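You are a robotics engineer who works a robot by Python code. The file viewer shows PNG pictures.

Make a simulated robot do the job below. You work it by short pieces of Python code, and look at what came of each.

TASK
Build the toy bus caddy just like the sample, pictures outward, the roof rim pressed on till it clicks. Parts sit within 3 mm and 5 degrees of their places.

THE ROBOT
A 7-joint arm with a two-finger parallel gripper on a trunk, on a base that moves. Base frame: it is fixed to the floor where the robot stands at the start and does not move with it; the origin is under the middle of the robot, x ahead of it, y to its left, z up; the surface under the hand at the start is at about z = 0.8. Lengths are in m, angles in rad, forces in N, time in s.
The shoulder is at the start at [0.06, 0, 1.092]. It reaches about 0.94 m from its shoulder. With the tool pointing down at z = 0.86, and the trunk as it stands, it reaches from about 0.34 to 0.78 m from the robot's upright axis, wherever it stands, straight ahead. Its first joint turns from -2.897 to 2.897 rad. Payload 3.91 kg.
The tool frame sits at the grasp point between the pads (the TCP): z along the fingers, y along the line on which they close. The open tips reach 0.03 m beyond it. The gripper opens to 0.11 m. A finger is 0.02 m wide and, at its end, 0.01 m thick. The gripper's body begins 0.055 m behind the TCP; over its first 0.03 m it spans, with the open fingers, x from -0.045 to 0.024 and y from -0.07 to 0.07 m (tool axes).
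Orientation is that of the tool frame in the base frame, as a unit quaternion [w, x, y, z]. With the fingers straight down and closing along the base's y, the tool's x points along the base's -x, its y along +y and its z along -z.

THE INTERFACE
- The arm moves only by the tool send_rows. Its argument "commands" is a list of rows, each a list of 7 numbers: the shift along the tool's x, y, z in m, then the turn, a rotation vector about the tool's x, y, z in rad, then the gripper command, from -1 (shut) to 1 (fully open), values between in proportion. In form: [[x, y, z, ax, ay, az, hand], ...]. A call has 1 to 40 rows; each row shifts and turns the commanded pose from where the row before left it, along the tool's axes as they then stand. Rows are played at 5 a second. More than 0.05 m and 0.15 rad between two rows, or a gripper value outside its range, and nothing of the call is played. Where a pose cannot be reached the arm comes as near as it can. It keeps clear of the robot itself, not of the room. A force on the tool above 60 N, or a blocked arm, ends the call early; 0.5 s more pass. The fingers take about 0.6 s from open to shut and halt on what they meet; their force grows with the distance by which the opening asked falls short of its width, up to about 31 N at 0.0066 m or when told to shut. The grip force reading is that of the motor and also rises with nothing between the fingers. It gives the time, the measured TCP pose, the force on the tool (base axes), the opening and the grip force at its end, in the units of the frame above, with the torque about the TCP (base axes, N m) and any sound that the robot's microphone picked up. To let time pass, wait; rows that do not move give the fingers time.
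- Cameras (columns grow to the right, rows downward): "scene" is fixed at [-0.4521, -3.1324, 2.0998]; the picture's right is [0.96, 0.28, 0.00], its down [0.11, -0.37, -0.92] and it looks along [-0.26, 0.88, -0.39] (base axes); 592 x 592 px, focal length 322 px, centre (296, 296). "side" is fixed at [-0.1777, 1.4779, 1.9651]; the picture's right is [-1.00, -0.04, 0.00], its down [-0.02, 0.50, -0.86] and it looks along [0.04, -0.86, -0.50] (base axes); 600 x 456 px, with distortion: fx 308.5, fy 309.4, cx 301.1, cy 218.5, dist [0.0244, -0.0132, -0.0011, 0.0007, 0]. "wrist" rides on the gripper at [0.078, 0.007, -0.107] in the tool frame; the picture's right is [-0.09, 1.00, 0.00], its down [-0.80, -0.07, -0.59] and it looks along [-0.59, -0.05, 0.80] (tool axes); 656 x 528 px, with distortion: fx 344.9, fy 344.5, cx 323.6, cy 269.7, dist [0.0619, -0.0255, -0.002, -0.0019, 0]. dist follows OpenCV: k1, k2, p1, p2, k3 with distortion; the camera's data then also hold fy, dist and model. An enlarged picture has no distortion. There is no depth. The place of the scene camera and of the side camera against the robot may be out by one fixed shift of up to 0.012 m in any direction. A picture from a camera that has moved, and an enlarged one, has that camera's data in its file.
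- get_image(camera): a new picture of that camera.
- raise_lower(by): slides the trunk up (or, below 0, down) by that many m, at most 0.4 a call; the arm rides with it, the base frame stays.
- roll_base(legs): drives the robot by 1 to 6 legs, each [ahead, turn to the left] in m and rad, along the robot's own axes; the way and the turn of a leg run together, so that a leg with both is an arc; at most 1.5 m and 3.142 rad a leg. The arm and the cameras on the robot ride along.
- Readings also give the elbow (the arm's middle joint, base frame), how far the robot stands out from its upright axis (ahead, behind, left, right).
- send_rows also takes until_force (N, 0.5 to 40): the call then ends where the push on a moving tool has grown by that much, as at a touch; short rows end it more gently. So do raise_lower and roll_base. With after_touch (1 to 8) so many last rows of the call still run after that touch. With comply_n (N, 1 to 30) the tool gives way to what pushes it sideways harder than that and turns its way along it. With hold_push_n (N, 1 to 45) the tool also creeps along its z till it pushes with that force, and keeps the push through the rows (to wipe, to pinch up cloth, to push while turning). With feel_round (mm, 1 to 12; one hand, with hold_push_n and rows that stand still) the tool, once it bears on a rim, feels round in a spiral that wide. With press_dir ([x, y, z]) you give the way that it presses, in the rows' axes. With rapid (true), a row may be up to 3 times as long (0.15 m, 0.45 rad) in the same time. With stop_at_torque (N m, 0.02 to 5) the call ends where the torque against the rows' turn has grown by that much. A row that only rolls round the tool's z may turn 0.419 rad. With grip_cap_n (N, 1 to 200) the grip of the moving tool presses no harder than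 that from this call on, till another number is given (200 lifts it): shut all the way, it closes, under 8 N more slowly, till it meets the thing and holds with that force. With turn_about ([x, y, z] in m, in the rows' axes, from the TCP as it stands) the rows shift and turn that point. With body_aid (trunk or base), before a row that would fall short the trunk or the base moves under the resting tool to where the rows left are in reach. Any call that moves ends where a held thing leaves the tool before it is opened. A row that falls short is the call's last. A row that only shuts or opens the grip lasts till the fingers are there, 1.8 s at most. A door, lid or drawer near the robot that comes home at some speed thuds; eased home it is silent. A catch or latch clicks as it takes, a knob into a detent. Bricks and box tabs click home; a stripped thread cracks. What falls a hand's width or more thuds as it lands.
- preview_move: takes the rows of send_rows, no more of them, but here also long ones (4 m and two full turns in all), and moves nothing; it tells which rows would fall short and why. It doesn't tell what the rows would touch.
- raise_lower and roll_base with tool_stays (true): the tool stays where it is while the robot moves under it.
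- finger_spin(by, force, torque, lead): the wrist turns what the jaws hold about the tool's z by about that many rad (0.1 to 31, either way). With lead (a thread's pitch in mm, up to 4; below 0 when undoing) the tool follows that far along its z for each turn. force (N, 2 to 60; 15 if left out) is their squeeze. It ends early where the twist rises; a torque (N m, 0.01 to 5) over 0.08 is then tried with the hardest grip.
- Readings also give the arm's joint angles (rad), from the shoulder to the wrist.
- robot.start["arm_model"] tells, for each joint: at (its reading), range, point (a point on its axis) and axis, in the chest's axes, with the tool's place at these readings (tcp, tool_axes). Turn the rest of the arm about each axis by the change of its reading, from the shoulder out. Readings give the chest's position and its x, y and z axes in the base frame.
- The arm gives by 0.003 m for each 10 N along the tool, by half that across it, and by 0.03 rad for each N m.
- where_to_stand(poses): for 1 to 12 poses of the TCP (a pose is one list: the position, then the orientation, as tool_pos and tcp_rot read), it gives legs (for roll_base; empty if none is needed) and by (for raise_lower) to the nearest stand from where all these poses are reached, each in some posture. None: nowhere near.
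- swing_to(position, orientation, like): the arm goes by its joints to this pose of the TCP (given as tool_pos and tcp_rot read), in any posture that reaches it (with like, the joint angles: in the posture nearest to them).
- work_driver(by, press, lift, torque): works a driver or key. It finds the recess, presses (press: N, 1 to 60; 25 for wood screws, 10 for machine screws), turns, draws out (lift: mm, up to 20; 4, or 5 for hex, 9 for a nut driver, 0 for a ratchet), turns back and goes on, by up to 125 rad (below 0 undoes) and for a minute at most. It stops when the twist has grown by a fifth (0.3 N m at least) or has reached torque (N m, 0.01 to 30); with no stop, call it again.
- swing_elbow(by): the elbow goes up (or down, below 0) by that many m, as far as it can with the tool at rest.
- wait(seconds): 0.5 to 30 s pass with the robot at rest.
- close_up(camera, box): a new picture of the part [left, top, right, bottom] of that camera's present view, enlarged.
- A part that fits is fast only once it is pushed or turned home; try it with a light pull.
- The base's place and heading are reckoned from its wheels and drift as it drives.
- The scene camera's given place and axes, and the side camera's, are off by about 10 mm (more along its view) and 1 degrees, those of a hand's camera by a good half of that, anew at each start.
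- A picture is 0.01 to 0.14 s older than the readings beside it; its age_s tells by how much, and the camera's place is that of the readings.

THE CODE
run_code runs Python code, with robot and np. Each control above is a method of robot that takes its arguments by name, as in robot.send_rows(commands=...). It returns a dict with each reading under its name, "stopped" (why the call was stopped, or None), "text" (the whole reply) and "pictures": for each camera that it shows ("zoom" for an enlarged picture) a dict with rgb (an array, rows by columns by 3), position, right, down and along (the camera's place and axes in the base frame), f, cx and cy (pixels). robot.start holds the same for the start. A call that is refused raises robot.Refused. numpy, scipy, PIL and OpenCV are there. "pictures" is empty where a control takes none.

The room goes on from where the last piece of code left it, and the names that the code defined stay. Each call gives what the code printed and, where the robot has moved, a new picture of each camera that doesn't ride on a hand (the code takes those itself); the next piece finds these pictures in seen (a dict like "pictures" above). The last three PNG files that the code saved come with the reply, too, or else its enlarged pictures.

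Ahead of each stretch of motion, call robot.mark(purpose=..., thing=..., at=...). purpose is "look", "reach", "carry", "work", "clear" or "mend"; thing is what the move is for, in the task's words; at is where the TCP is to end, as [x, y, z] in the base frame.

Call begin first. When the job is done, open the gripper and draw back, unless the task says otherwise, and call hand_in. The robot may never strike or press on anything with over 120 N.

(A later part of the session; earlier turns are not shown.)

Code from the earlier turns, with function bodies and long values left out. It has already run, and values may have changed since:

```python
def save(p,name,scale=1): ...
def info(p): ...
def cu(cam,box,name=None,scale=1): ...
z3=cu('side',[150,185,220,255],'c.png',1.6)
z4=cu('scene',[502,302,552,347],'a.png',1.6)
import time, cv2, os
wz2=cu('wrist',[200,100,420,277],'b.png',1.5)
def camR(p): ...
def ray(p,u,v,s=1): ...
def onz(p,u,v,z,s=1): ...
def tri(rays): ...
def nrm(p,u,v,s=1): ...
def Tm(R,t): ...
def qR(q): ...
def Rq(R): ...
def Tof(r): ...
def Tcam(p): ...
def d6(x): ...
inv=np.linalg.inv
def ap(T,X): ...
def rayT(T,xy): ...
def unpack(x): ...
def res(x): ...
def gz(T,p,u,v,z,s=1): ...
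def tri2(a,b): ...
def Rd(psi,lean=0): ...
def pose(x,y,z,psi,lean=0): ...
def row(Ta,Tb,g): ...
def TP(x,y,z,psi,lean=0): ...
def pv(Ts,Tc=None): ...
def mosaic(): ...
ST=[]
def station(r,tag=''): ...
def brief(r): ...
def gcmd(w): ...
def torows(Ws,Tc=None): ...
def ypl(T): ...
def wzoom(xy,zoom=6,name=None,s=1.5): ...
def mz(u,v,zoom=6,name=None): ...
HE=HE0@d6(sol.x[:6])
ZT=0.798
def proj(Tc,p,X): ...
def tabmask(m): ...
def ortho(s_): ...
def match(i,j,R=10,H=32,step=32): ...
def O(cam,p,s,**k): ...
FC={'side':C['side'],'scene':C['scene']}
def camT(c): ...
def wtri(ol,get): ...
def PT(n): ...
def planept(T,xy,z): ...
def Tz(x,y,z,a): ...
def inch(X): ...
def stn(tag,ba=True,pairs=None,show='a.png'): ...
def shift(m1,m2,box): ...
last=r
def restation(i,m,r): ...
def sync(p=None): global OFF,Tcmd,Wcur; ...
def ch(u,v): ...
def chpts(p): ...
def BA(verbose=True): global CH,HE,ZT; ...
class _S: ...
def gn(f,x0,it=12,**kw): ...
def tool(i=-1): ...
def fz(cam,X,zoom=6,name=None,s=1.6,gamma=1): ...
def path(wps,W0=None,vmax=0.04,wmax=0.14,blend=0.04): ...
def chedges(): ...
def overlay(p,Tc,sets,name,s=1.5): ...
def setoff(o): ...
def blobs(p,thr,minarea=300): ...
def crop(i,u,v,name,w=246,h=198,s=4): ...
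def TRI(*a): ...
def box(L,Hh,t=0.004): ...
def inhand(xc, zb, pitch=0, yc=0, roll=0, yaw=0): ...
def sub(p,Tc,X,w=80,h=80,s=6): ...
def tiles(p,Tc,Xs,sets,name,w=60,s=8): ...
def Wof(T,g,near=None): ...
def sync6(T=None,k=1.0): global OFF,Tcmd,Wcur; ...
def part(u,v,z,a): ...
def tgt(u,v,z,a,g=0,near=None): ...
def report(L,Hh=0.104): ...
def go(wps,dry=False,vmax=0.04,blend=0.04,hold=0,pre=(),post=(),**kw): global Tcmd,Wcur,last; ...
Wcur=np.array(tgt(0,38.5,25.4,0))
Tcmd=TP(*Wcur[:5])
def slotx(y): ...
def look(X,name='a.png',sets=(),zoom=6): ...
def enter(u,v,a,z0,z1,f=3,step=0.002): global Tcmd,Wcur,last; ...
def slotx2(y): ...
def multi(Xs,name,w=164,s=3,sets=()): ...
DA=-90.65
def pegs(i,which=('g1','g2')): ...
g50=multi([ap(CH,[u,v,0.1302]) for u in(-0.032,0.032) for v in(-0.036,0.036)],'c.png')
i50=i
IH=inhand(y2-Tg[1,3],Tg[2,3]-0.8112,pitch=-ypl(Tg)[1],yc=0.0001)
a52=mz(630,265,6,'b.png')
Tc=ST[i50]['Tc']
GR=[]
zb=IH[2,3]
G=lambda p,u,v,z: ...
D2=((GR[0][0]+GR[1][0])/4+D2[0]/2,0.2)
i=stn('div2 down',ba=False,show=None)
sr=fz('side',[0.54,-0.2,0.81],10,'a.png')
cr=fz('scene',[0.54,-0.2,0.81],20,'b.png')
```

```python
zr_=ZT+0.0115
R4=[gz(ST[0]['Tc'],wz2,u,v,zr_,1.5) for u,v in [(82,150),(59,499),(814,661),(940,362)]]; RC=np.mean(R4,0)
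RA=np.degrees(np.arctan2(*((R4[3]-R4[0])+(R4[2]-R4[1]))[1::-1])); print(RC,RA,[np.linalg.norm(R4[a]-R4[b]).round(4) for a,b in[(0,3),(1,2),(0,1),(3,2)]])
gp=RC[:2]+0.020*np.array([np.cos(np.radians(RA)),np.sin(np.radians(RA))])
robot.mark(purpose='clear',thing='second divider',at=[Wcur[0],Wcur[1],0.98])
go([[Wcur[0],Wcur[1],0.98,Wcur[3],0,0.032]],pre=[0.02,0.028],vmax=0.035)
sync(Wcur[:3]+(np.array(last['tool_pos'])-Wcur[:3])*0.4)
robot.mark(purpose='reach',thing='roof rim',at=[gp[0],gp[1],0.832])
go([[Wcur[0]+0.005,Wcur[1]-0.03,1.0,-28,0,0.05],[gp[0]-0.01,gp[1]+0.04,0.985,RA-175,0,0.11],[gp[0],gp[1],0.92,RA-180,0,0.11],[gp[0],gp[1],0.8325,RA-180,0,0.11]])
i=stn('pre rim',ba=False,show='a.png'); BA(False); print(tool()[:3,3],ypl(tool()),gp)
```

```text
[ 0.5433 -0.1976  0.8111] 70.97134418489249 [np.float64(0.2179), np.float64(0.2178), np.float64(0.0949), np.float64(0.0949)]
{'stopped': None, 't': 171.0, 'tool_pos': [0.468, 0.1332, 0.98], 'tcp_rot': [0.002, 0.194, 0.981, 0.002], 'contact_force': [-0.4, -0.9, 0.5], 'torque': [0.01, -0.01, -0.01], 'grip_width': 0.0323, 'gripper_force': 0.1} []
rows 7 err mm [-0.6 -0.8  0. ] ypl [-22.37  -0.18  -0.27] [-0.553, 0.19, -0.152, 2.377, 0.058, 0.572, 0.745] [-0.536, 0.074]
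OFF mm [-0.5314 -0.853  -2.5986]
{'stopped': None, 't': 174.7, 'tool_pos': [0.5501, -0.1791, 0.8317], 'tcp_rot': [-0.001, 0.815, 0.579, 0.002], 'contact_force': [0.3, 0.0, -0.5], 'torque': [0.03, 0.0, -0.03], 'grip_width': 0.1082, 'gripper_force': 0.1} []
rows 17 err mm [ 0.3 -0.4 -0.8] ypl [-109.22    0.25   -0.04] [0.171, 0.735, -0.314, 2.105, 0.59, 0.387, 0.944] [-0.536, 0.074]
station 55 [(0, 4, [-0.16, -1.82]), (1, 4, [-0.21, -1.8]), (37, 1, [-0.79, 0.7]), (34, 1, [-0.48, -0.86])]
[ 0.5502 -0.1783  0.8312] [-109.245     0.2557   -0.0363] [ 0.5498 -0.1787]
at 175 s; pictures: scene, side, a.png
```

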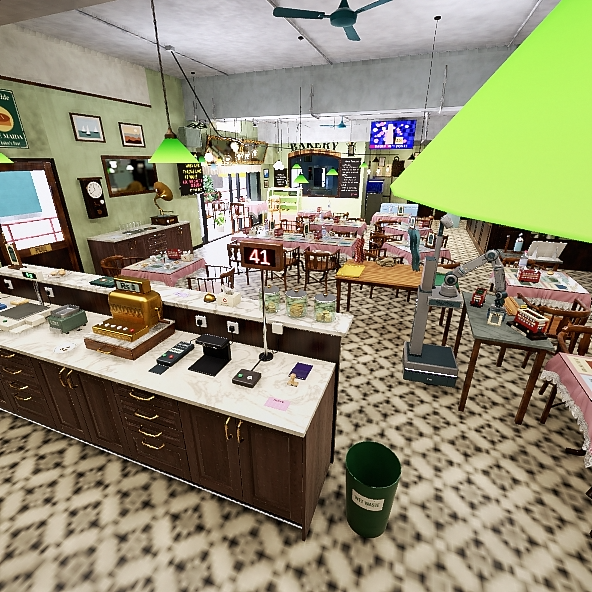

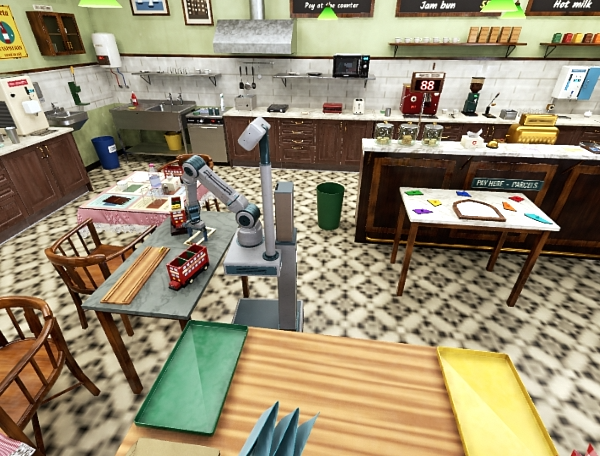

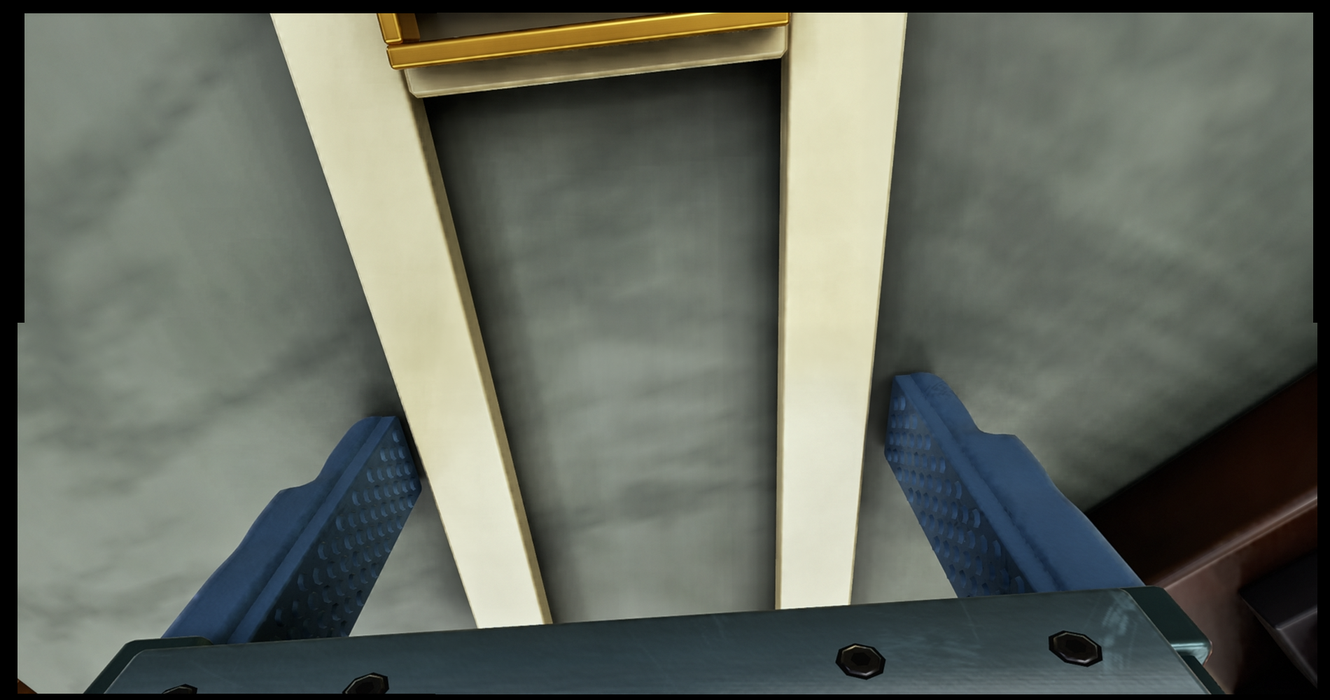

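```python
go([],post=[0.1,0.09,0.08,0.08])
i=stn('grip rim',ba=False,show=None); BA(False); Tg=tool(); print(Tg[:3,3],ypl(Tg)); i56=i
IH=inhand(-0.0205,Tg[2,3]-ZT,pitch=-ypl(Tg)[1])
w=tgt(0,0,143,180,g=0.08,near=-110)
robot.mark(purpose='carry',thing='roof rim',at=tgt(0,0,125.4,180)[:3])
x,y=Wcur[:2]
go([[x-0.003,y,1.015,Wcur[3],0,0.08],w[:2]+[1.01]+w[3:],w],hold=1)
i=stn('rim above',ba=False,show=None); pegs(i); BA(False); report(0.218,0.0115); overlay(ST[i]['m'],ST[i]['Tc'],[chedges(),ap(tool()@IH,box(0.218,0.0115,0.095))],'a.png',0.7)
s57=fz('side',[0.48,0.16,0.93],8,'b.png'); c57=fz('scene',[0.48,0.16,0.93],20,'c.png')
```

```text
{'stopped': None, 't': 176.3, 'tool_pos': [0.5503, -0.1791, 0.8315], 'tcp_rot': [-0.002, 0.815, 0.579, 0.002], 'contact_force': [0.4, -0.2, -0.2], 'torque': [0.05, 0.02, 0.0], 'grip_width': 0.0951, 'gripper_force': 31.2} ['mean force: [-0.18, 0.04, 0.38]']
rows 4 err mm [ 0.5 -0.4 -1. ] ypl [-109.22    0.32    0.05] [0.171, 0.737, -0.316, 2.103, 0.59, 0.389, 0.946] [-0.536, 0.074]
station 56 [(0, 5, [-0.26, -1.96]), (55, 6, [-0.02, 0.0]), (1, 5, [-0.31, -1.9])]
[ 0.5504 -0.1783  0.8311] [-109.2282    0.3227    0.0307]
{'stopped': None, 't': 180.1, 'tool_pos': [0.4871, 0.183, 0.9743], 'tcp_rot': [-0.002, 0.829, 0.56, 0.002], 'contact_force': [-0.1, -1.4, -1.1], 'torque': [0.01, 0.02, -0.01], 'grip_width': 0.0951, 'gripper_force': 30.7} []
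rows 18 err mm [-0.1  0.1  0. ] ypl [-111.92    0.32    0.06] [-0.84, 0.297, -0.367, 2.262, 0.194, 0.607, 2.281] [-0.536, 0.074]
station 57 [(2, 42, [-0.25, -1.04]), (5, 39, [-0.36, -1.23]), (1, 36, [-0.31, -1.01]), (42, 38, [-0.89, -0.3])]
g1 px shift [3.05 1.84] area 0.32 False
g2 px shift [ 6.47 12.86] area 0.37 False
low ends [[-108.67, -0.05, 142.47], [109.33, -0.69, 142.7]] top mid [  0.32  -0.39 154.09] ypl [-111.88    0.39    0.1 ]
at 180 s; pictures: scene, side, a.png, b.png, c.png
```

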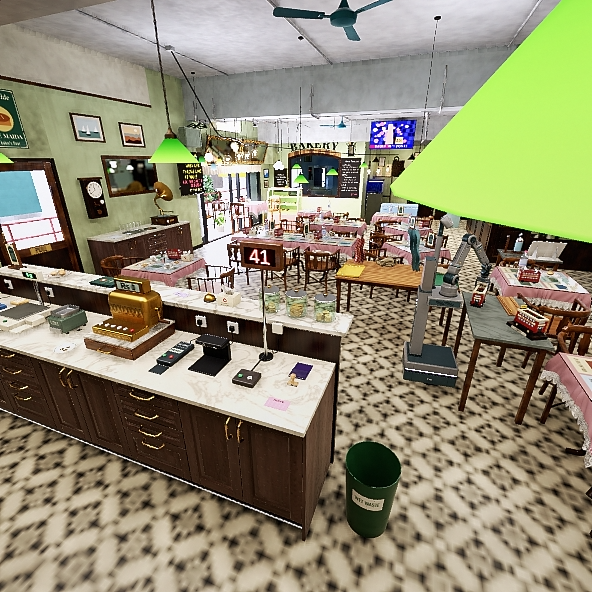

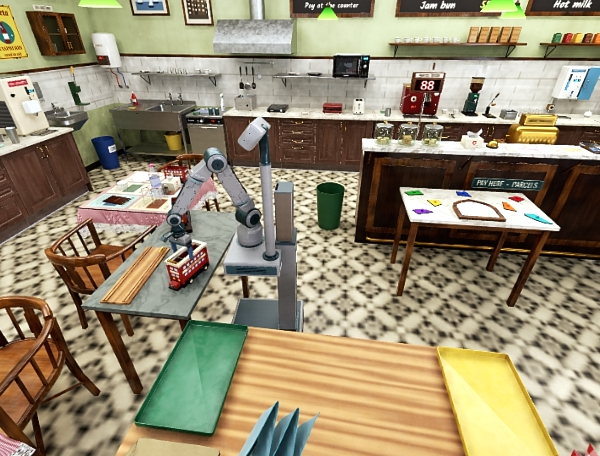

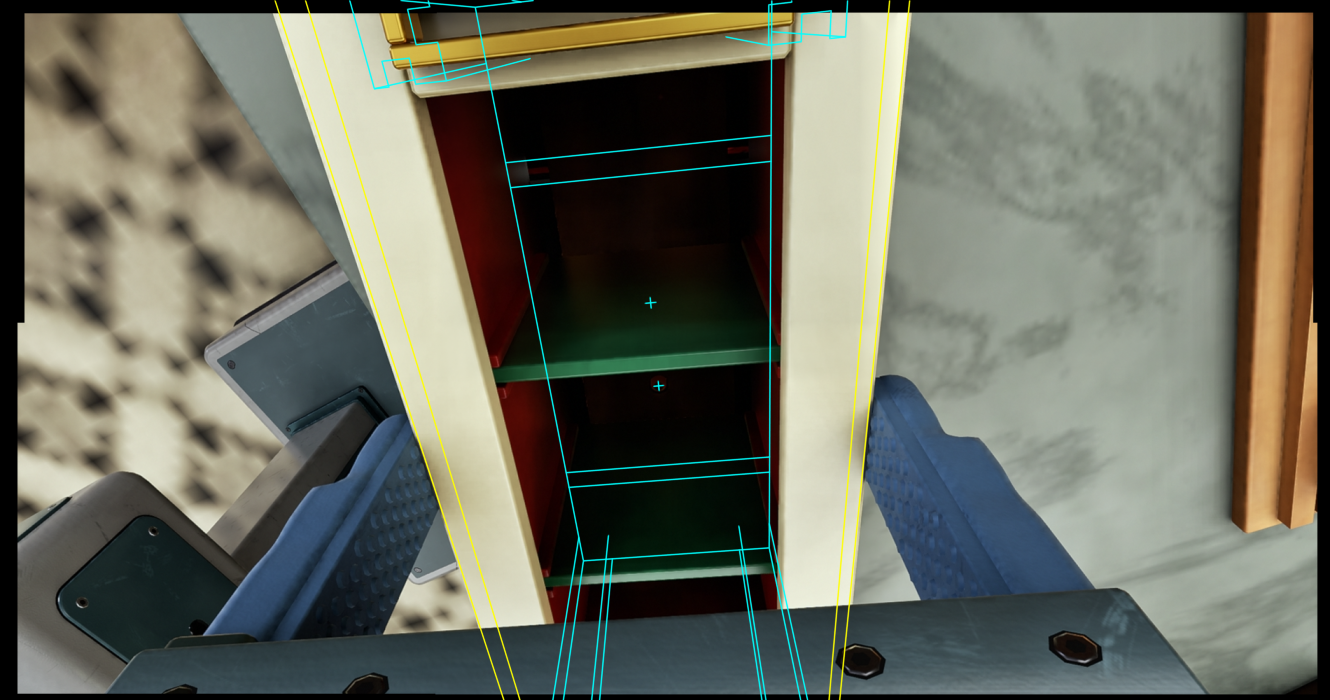

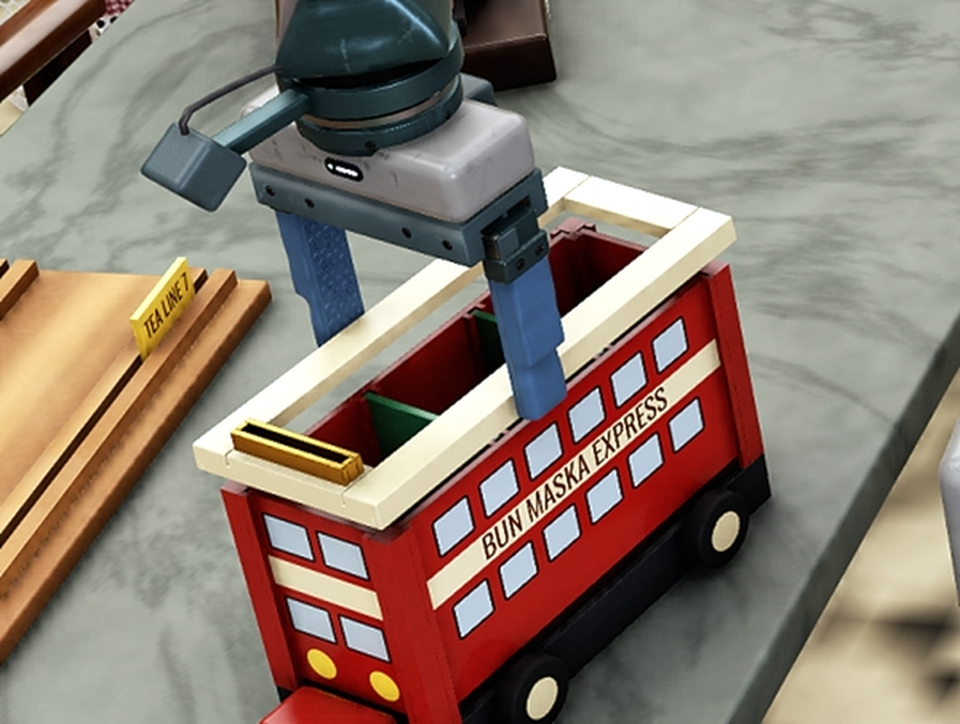

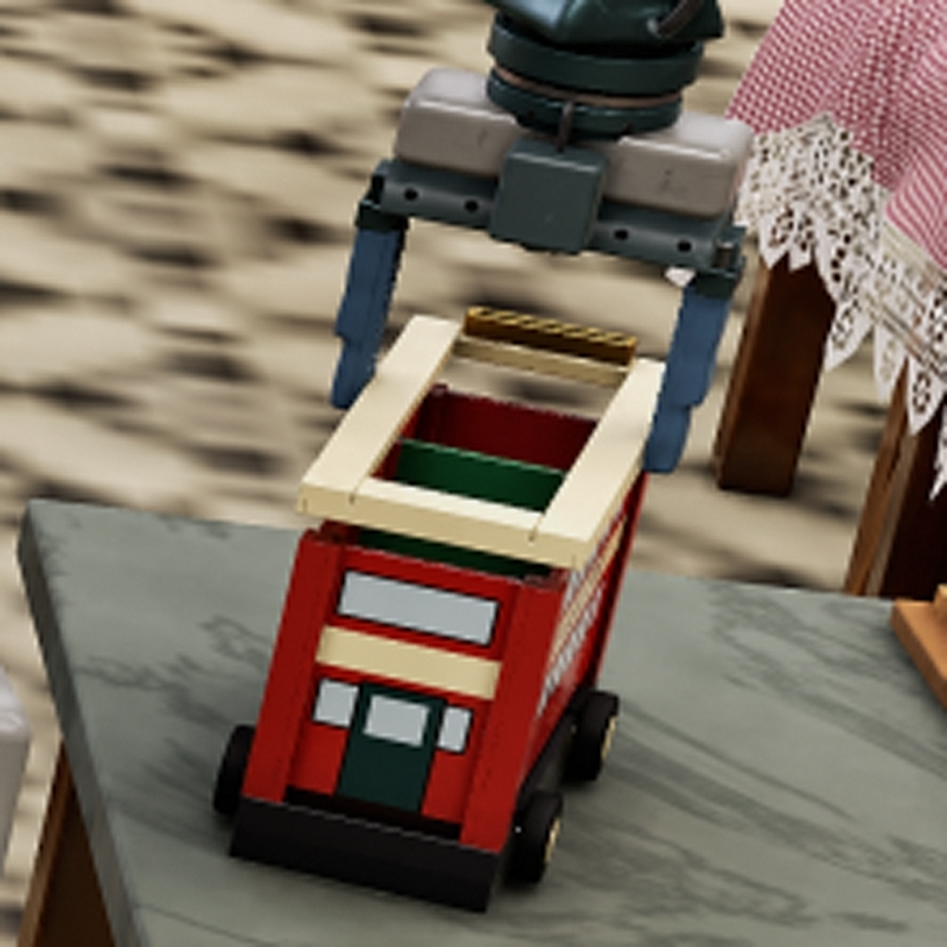

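```python
RT=Tz(RC[0],RC[1],ZT,RA); inr=lambda X:(ap(inv(RT),X)*1000).round(2)
print('st3',[inr(gz(ST[3]['Tc'],ST[3]['m'],u,v,zr_,0.7)) for u,v in [(290,30.5),(310,131.5),(106,119),(519,146)]])
print('st0',[inr(gz(ST[0]['Tc'],wz2,u,v,zr_,1.5)) for u,v in [(154,241),(135,455),(847,407),(778,599)]])
m=ST[57]['m']; zt_=IH[2,3]-0.0115
print('hand',[(gz(HE,m,u,v,zt_,0.7)*1000).round(2) for u,v in [(430,96.5),(780,58.5),(274,14),(481,627),(911,14),(853,603)]])
print(shift(ST[56]['m'],m,[560,20,1160,140]))
print('div',[inch(gz(ST[57]['Tc'],m,u,v,ZT+0.1301,0.7)).round(2) for u,v in [(520,382),(760,363),(570,585),(760,573.5)]])
Tp=tool()@IH
tiles(s57,FC['side'],[ap(Tp,[a*0.107,b*0.046,-0.003]) for a,b in[(-1,1),(-1,-1),(1,-1),(1,1)]],[chedges(),ap(Tp,box(0.218,0.0115,0.0955))],'a.png')
tiles(c57,FC['scene'],[ap(Tp,[a*0.107,b*0.046,-0.003]) for a,b in[(1,-1),(1,1)]],[chedges(),ap(Tp,box(0.218,0.0115,0.0955))],'b.png'); os.remove('/tmp/t.png')
```

```text
st3 [array([89.57, -0.94, 11.42]), array([108.72,  -1.14,  11.42]), array([109.03, -47.87,  11.42]), array([108.75,  47.58,  11.42])]
st0 [array([-90.54,  29.77,  11.42]), array([-90.12, -29.3 ,  11.42]), array([90.01, 29.93, 11.42]), array([ 91.62, -30.06,  11.42])]
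hand [array([ 69.04, -27.57,  19.98]), array([69.19, 28.15, 19.98]), array([ 81.42, -48.08,  19.98]), array([-46.45, -47.3 ,  19.98]), array([73.02, 47.75, 19.98]), array([-46.39,  48.45,  19.98])]
((-0.2114119688812366, -0.09310011910703508), 0.4313608554204305)
div [array([ 30.43,  28.83, 130.1 ]), array([ 30.1 , -28.25, 130.1 ]), array([-33.11,  27.34, 130.1 ]), array([-33.64, -28.  , 130.1 ])]
at 180 s; pictures: a.png, b.png
```

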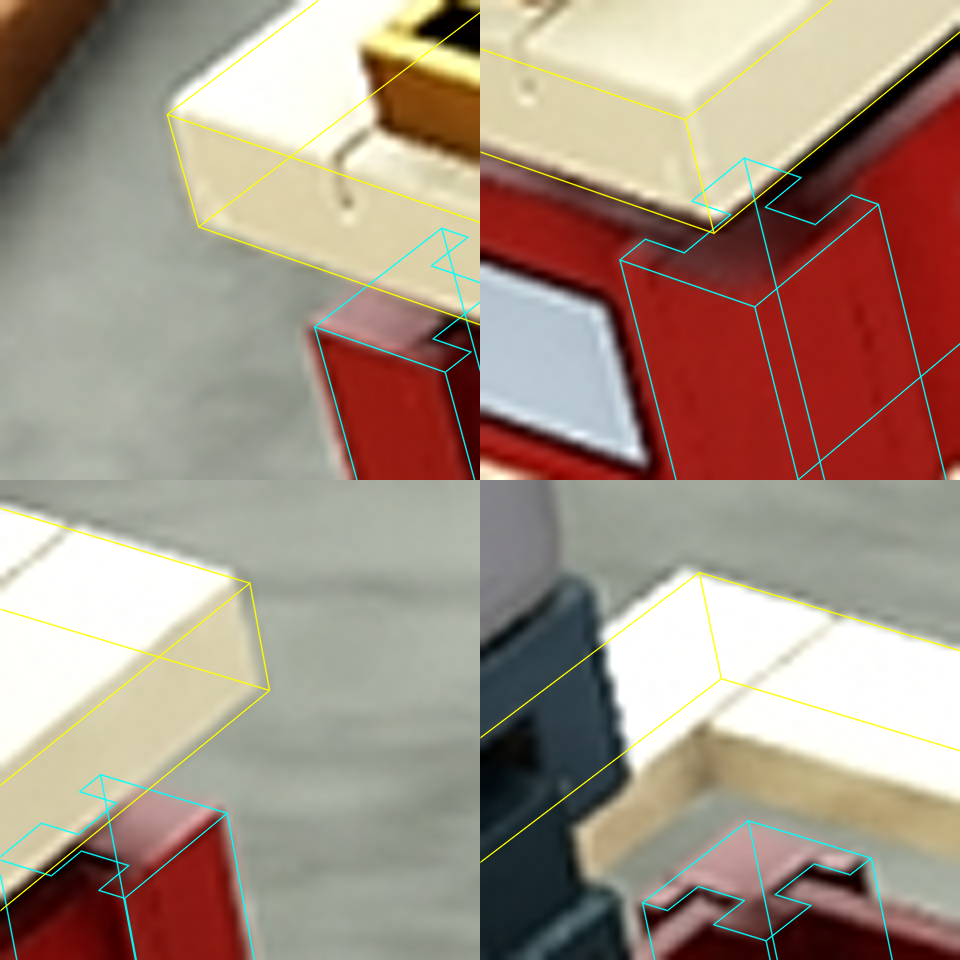

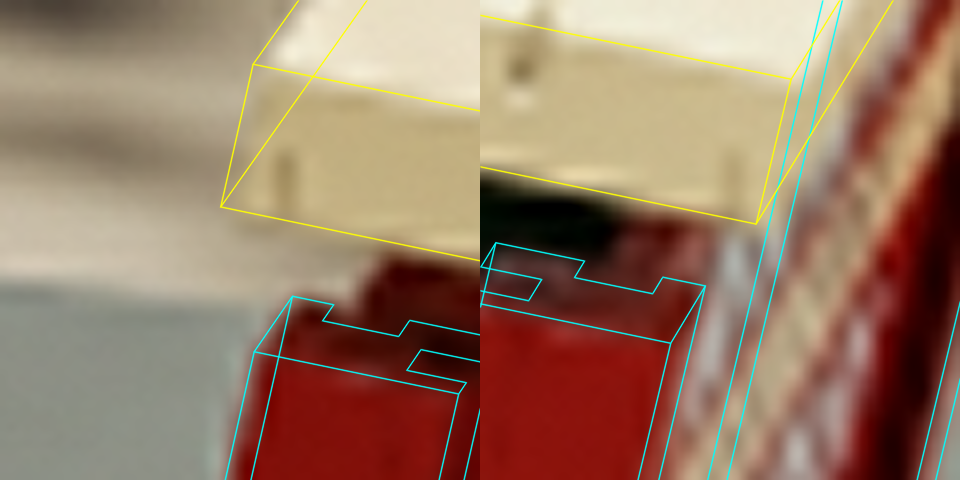

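```python
IH=inhand(-0.0207,IH[2,3],pitch=-ypl(Tg)[1],yc=0.00042,yaw=-0.34); report(0.218,0.0115)
sync6(k=0.45)
go([tgt(0,0,132.6,180,g=0.08)],vmax=0.004,hold=1,until_force=3)
i=stn('rim above2',ba=False,show=None); BA(False); report(0.218,0.0115); overlay(ST[i]['m'],ST[i]['Tc'],[chedges(),ap(tool()@IH,box(0.218,0.0115,0.096))],'a.png',0.7)
```

```text
low ends [[-108.86, 0.18, 142.47], [109.13, -1.75, 142.7]] top mid [  0.12  -0.81 154.08] ypl [-111.88    0.39    0.1 ]
OFF [-0.3  -0.81 -2.76] drot [0.1  0.06 0.17]
{'stopped': None, 't': 181.4, 'tool_pos': [0.4859, 0.1827, 0.9632], 'tcp_rot': [-0.003, 0.826, 0.563, 0.002], 'contact_force': [0.7, 0.2, -1.3], 'torque': [-0.01, 0.01, 0.02], 'grip_width': 0.0951, 'gripper_force': 31.2} []
rows 6 err mm [-0.9 -0.6 -0.7] ypl [-111.44    0.38    0.16] [-0.831, 0.316, -0.354, 2.274, 0.209, 0.576, 2.26] [-0.536, 0.074]
station 58 [(57, 42, [0.15, 0.61]), (2, 44, [-0.16, -0.37]), (5, 40, [-0.2, -0.55]), (1, 38, [-0.16, -0.38])]
low ends [[-109.54, 0.92, 132.42], [108.46, 0.75, 132.71]] top mid [ -0.56   0.81 144.07] ypl [-111.41    0.4     0.14]
at 181 s; pictures: scene, side, a.png
```

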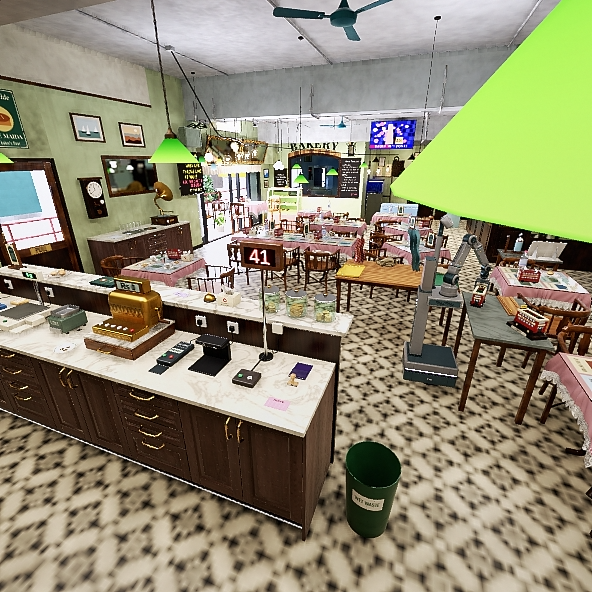

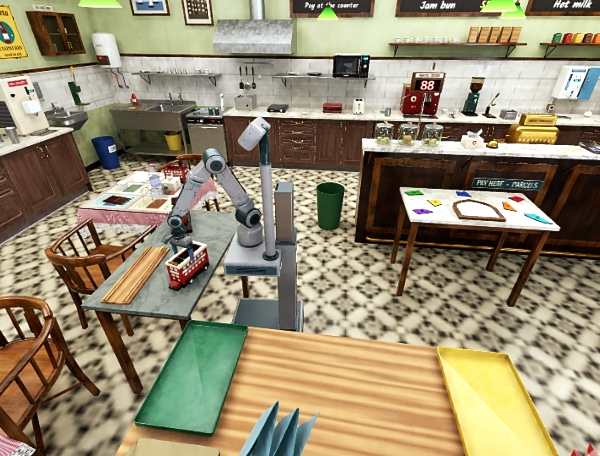

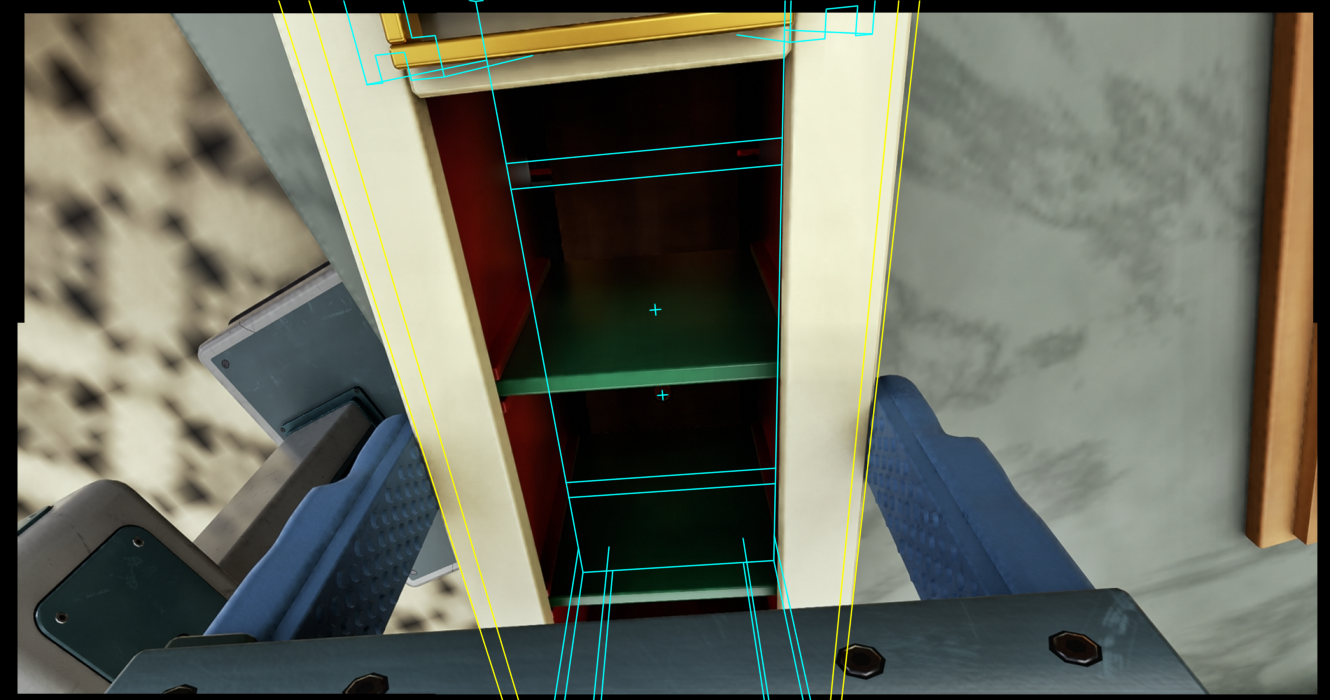

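```python
IH=inhand(-0.0207,IH[2,3],pitch=-ypl(Tg)[1],yc=0.00042,yaw=0.34); report(0.218,0.0115); overlay(ST[i]['m'],ST[i]['Tc'],[chedges()[:0],ap(tool()@IH,box(0.218,0.0115,0.096))],'a.png',0.7)
print(inv(Tcmd)@tool(), Wcur, tgt(0,0,132.4,180,g=0.08))
```

```text
low ends [[-109.54, -0.37, 132.42], [108.45, 2.04, 132.71]] top mid [ -0.56   0.81 144.07] ypl [-111.41    0.4     0.14]
[[ 1.     -0.0008  0.0013 -0.0006]
 [ 0.0008  1.     -0.0024 -0.0007]
 [-0.0013  0.0024  1.     -0.    ]
 [ 0.      0.      0.      1.    ]] [   0.4868    0.1833    0.9639 -111.3697    0.3227    0.08  ] [np.float64(0.4870074851467016), np.float64(0.183188692970436), np.float64(0.9636946285654175), np.float64(-112.04868030908688), np.float64(0.32273138618483027), 0.08]
at 181 s; pictures: a.png
```

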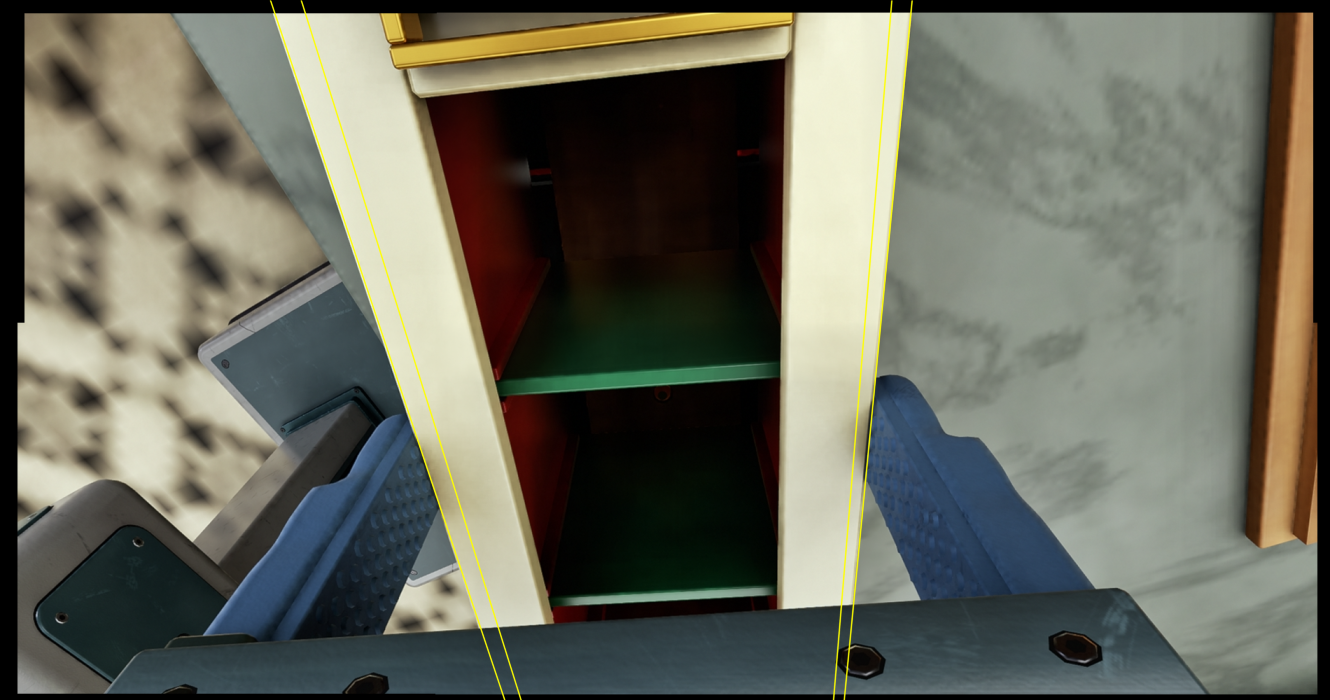

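```python
sync(Wcur[:3]+(tool()[:3,3]-Wcur[:3])*0.45)
RAo=180.28
go([tgt(0,0,131.8,RAo,g=0.08)],vmax=0.002,hold=2,until_force=3)
i=stn('rim above3',ba=False,show=None); BA(False); report(0.218,0.0115); overlay(ST[i]['m'],ST[i]['Tc'],[chedges()[:0],ap(tool()@IH,box(0.218,0.0115,0.096))],'a.png',0.5)
```

```text
OFF mm [-0.7035 -0.9402 -2.7581]
{'stopped': None, 't': 182.4, 'tool_pos': [0.4867, 0.1834, 0.9627], 'tcp_rot': [-0.002, 0.828, 0.56, 0.003], 'contact_force': [0.3, 0.1, -0.4], 'torque': [0.03, 0.01, 0.0], 'grip_width': 0.0951, 'gripper_force': 30.2} ['mean force: [-0.06, 0.06, -1.1]']
rows 4 err mm [-0.2  0.2 -0.4] ypl [-111.86    0.41   -0.  ] [-0.831, 0.319, -0.356, 2.271, 0.211, 0.576, 2.267] [-0.536, 0.074]
station 59 [(58, 44, [0.24, 0.22]), (57, 42, [0.36, 0.86]), (2, 43, [0.08, -0.17]), (5, 39, [0.04, -0.35])]
low ends [[-108.66, 0.03, 131.83], [109.34, 0.53, 132.16]] top mid [  0.33   0.27 143.49] ypl [-111.92    0.41    0.04]
at 182 s; pictures: scene, side, a.png
```

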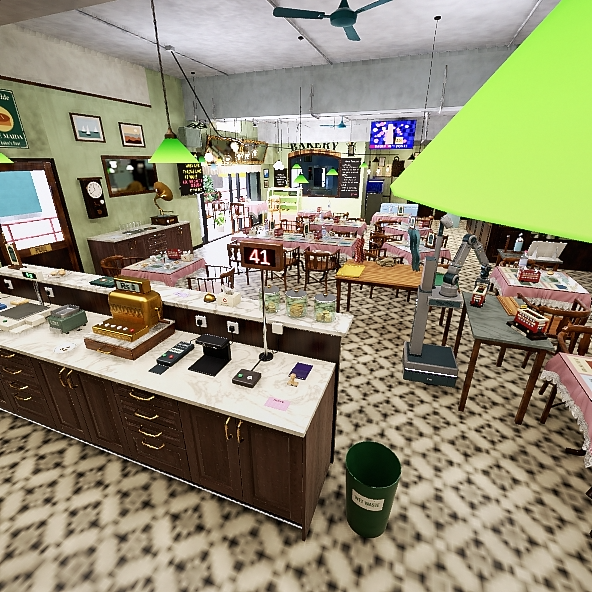

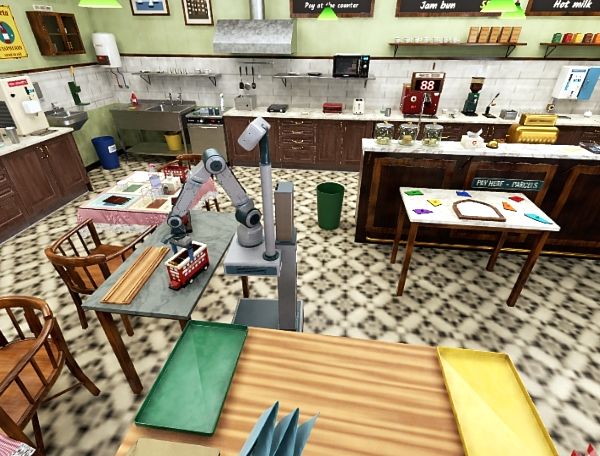

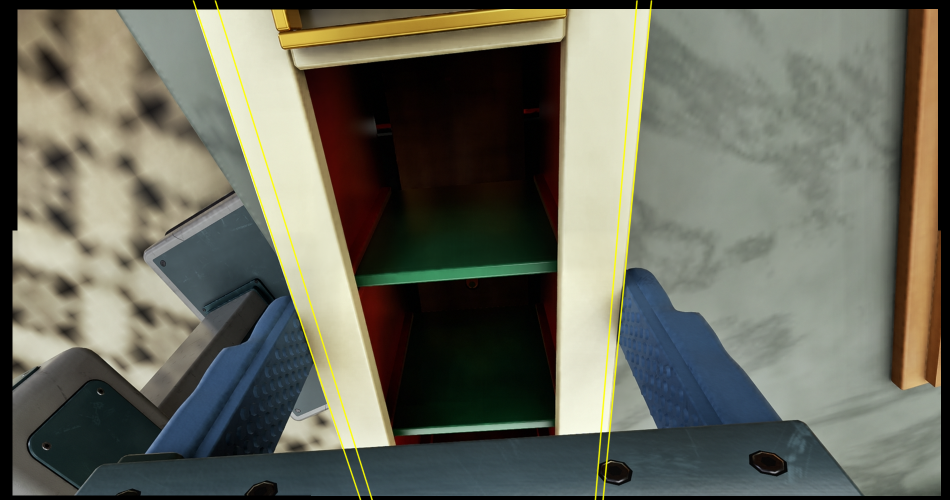

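```python
go([tgt(-0.1,-0.1,123.5,RAo,g=0.08)],vmax=0.0015,until_force=4)
print(last['text'][-400:])
i=stn('rim touch',ba=False,show=None); BA(False); report(0.218,0.0115); overlay(ST[i]['m'],ST[i]['Tc'],[chedges()[:0],ap(tool()@IH,box(0.218,0.0115,0.096))],'a.png',0.5)
s60=fz('side',[0.48,0.16,0.93],8,'b.png'); c60=fz('scene',[0.48,0.16,0.93],20,'c.png',1.2)
```

```text
{'stopped': "stopped in row 7: the force on the tool changed by as much as was asked; the commanded pose now lies on the row's line, as far along as the tool got", 't': 184.4, 'tool_pos': [0.487, 0.1835, 0.9582], 'tcp_rot': [-0.001, 0.829, 0.559, 0.001], 'contact_force': [1.6, -1.1, -0.6], 'torque': [-0.12, 0.04, -0.04], 'grip_width': 0.0951, 'gripper_force': 30.8} []
rows 8 err mm [0.  0.4 3.4] ypl [-112.02    0.16    0.03] [-0.827, 0.333, -0.351, 2.274, 0.22, 0.562, 2.26] [-0.536, 0.074]
own, up): [-0.536, 0.074]
robot x, y, heading: [0.1055, -0.0024, -0.001]
stands out: [0.445, 0.25, 0.279, 0.258]
chest position: [0.1058, -0.0008, 1.0908]
chest axes: [[1.0, -0.0005, -0.0003], [0.0005, 1.0, -0.0002], [0.0003, 0.0002, 1.0]]
heard: snap
stopped in row 7: the force on the tool changed by as much as was asked; the commanded pose now lies on the row's line, as far along as the tool got
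station 60 [(59, 44, [-0.02, -1.02]), (58, 45, [0.17, -0.8]), (57, 42, [0.33, -0.19]), (2, 43, [0.05, -1.19])]
low ends [[-108.73, -0.53, 126.32], [109.27, 0.02, 125.92]] top mid [  0.29  -0.26 137.62] ypl [-111.9     0.22    0.04]
at 184 s; pictures: scene, side, a.png, b.png, c.png
```

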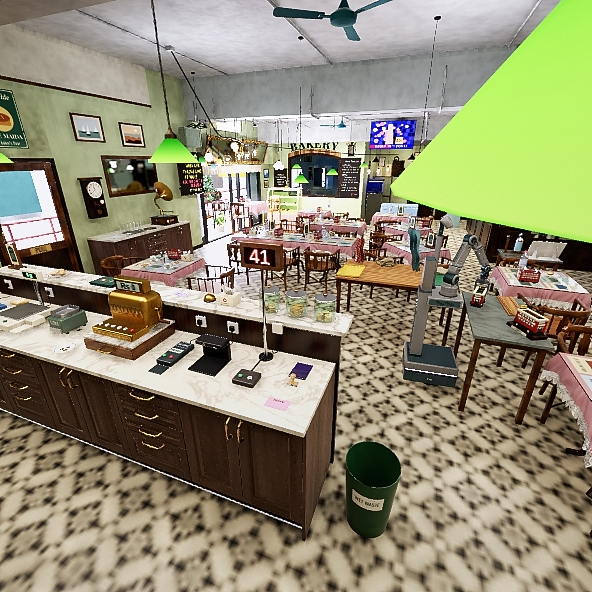

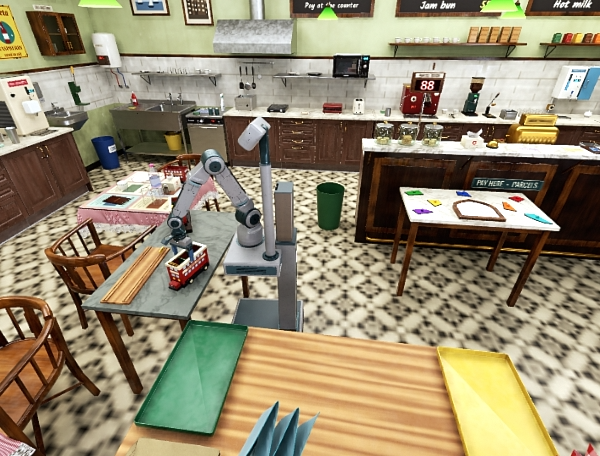

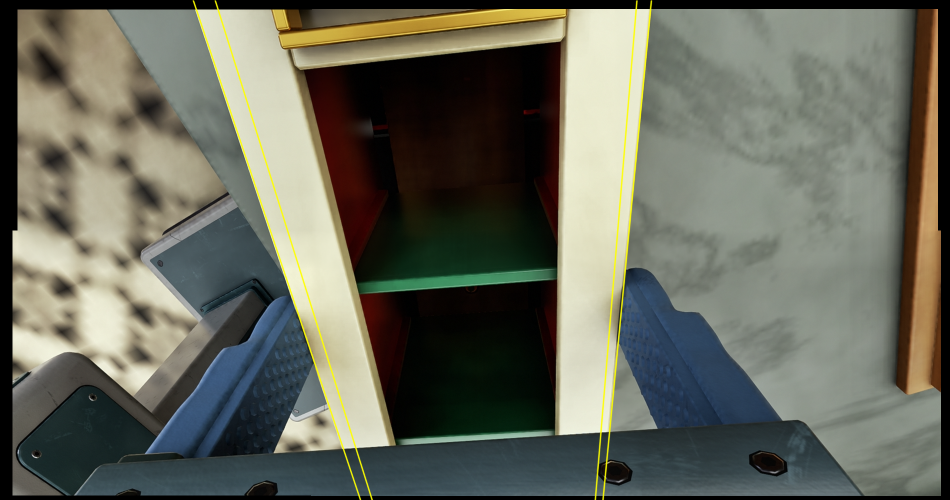

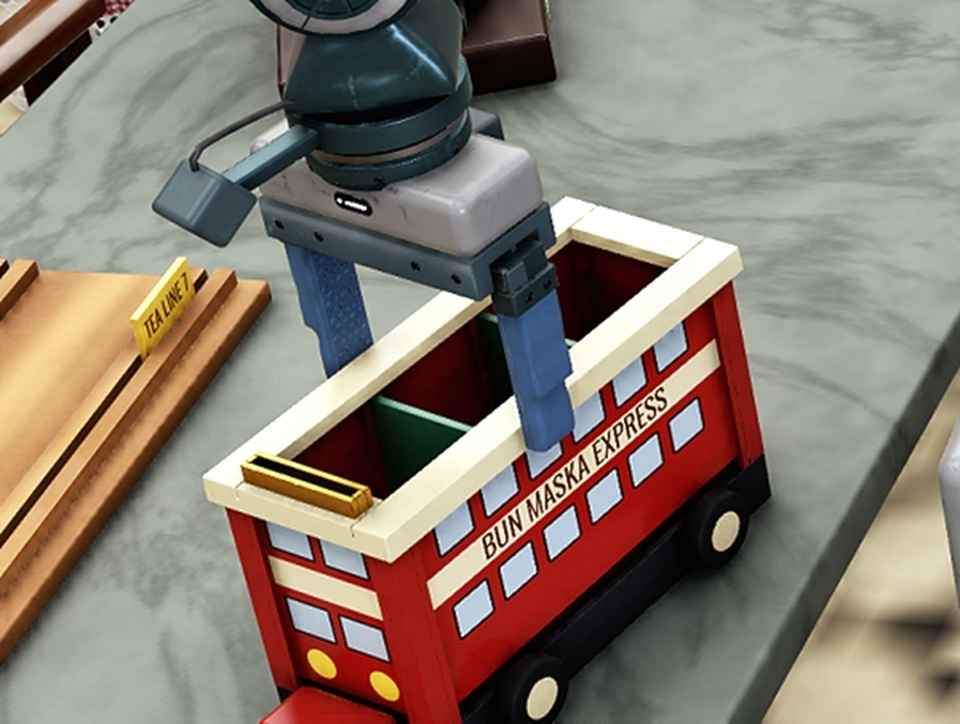

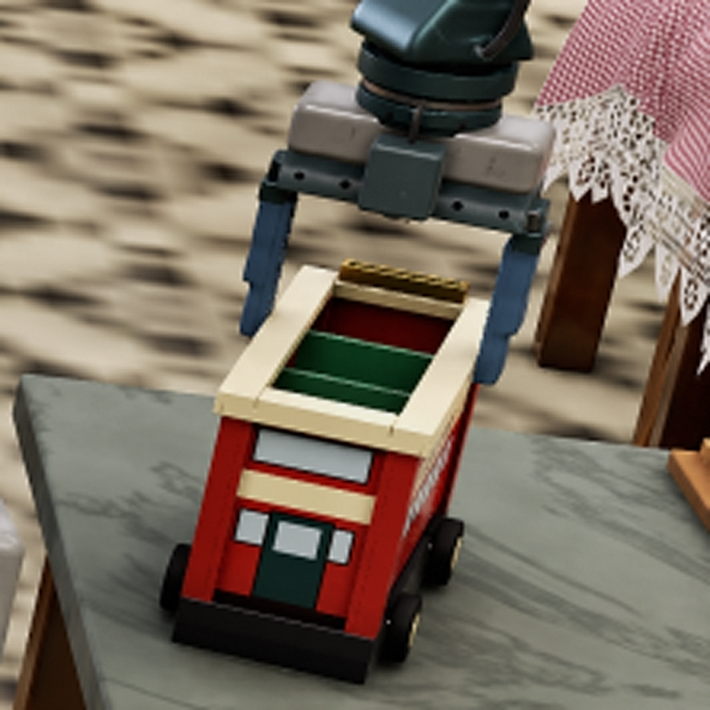

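```python
print([(s_['tag'],s_['r'].get('heard')) for s_ in ST if 'heard' in s_['r']['text']])
def brief(r): print({k:r.get(k) for k in ('stopped','t','tool_pos','contact_force','torque','grip_width','gripper_force')}, [l for l in r['text'].split('\n') if any(w in l.lower() for w in('heard','sound','click','thud','mean','short'))])
robot.mark(purpose='work',thing='roof rim',at=[float(Wcur[0]),float(Wcur[1]),0.956])
z0=Wcur[2]; w=list(Wcur); w[2]=z0-0.0055
go([w],vmax=0.002,hold=3)
i=stn('rim press',ba=False,show=None); BA(False); report(0.218,0.0115); overlay(ST[i]['m'],ST[i]['Tc'],[chedges()[:0],ap(tool()@IH,box(0.218,0.0115,0.096))],'a.png',0.5)
```

```text
[('rim touch', 'snap')]
{'stopped': None, 't': 186.1, 'tool_pos': [0.487, 0.1835, 0.9581], 'contact_force': [0.3, 0.9, 10.8], 'torque': [-0.09, 0.06, 0.03], 'grip_width': 0.0951, 'gripper_force': 31.0} ['mean force: [-0.14, -0.46, 11.57]']
rows 8 err mm [0.1 0.4 5.4] ypl [-112.02    0.25   -0.03] [-0.826, 0.337, -0.351, 2.271, 0.222, 0.562, 2.257] [-0.536, 0.074]
station 61 [(60, 46, [0.27, 0.1]), (59, 44, [0.24, -0.94]), (58, 45, [0.42, -0.69]), (57, 42, [0.59, -0.09])]
low ends [[-108.77, -0.54, 126.2], [109.23, 0.03, 125.93]] top mid [  0.25  -0.26 137.57] ypl [-111.9     0.25    0.03]
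at 186 s; pictures: scene, side, a.png
```

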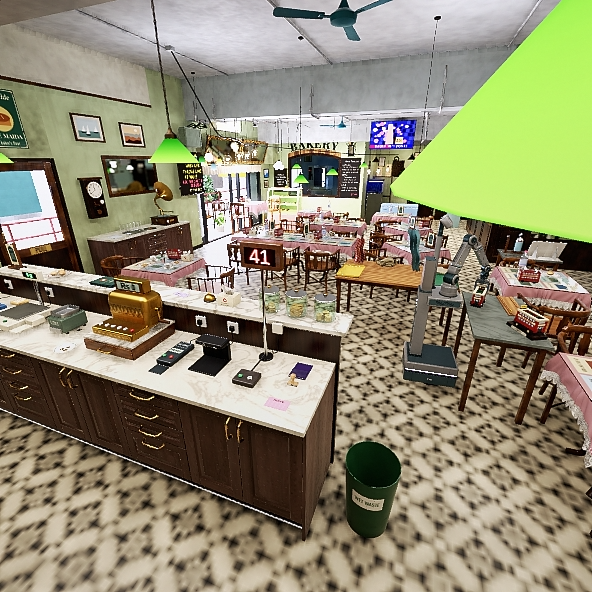

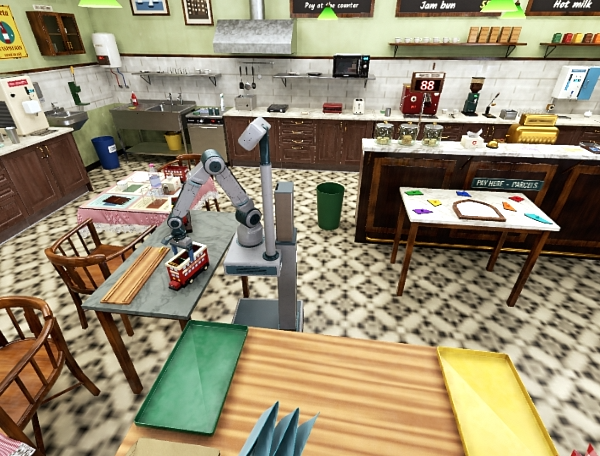

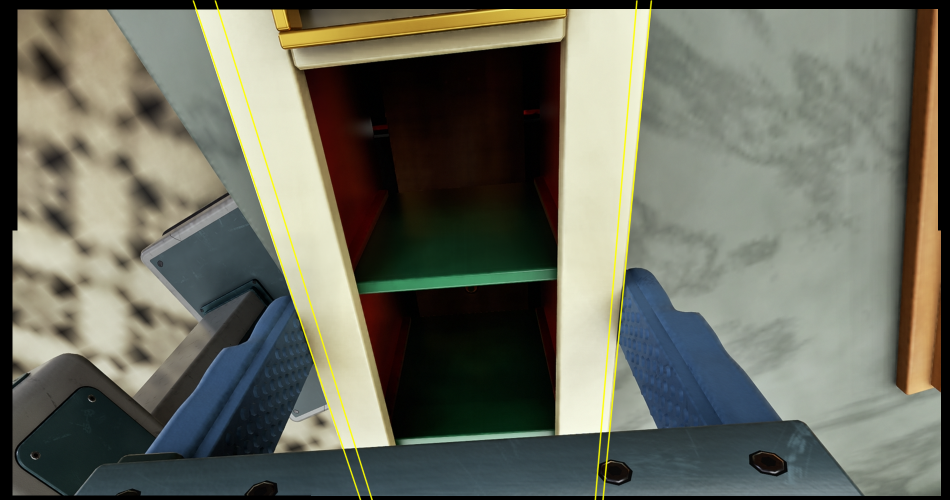

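```python
a=[TRI(('side',z3,*p,1.6),('scene',z4,*q,1.6)) for p,q in [((475,243),(287,173)),((456,100),(692,398)),((307,120),(897,381)),((550,453),(94,417))]]; print(a,[round(x[0][2]-a[3][0][2],4) for x in a])
w[2]=z0+0.0018
go([w],vmax=0.003,hold=3)
i=stn('rim pull',ba=False,show=None); BA(False); report(0.218,0.0115); overlay(ST[i]['m'],ST[i]['Tc'],[chedges()[:0],ap(tool()@IH,box(0.218,0.0115,0.096))],'a.png',0.5)
```

```text
[(array([ 0.6528, -0.2852,  0.9661]), [1.5, 1.5]), (array([ 0.7393, -0.4852,  0.9655]), [1.1, 1.1]), (array([ 0.8261, -0.4461,  0.9666]), [0.1, 0.1]), (array([ 0.6175, -0.2553,  0.8269]), [0.3, 0.3])] [np.float64(0.1391), np.float64(0.1386), np.float64(0.1397), np.float64(0.0)]
{'stopped': None, 't': 188.1, 'tool_pos': [0.4867, 0.1839, 0.9593], 'contact_force': [0.9, 0.0, -1.4], 'torque': [-0.03, 0.0, 0.04], 'grip_width': 0.0951, 'gripper_force': 30.9} ['mean force: [-0.19, -0.19, -5.27]', 'heard: pop']
rows 8 err mm [-0.2  0.8 -0.7] ypl [-111.76    0.48    0.09] [-0.827, 0.326, -0.353, 2.271, 0.218, 0.569, 2.26] [-0.536, 0.074]
station 62 [(61, 44, [-1.35, 2.31]), (60, 45, [-1.11, 2.4]), (59, 44, [-1.12, 1.36]), (58, 44, [-0.89, 1.61])]
low ends [[-108.29, -0.59, 129.14], [109.71, -0.14, 129.69]] top mid [  0.68  -0.38 140.92] ypl [-111.93    0.47    0.08]
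at 188 s; pictures: scene, side, a.png
```

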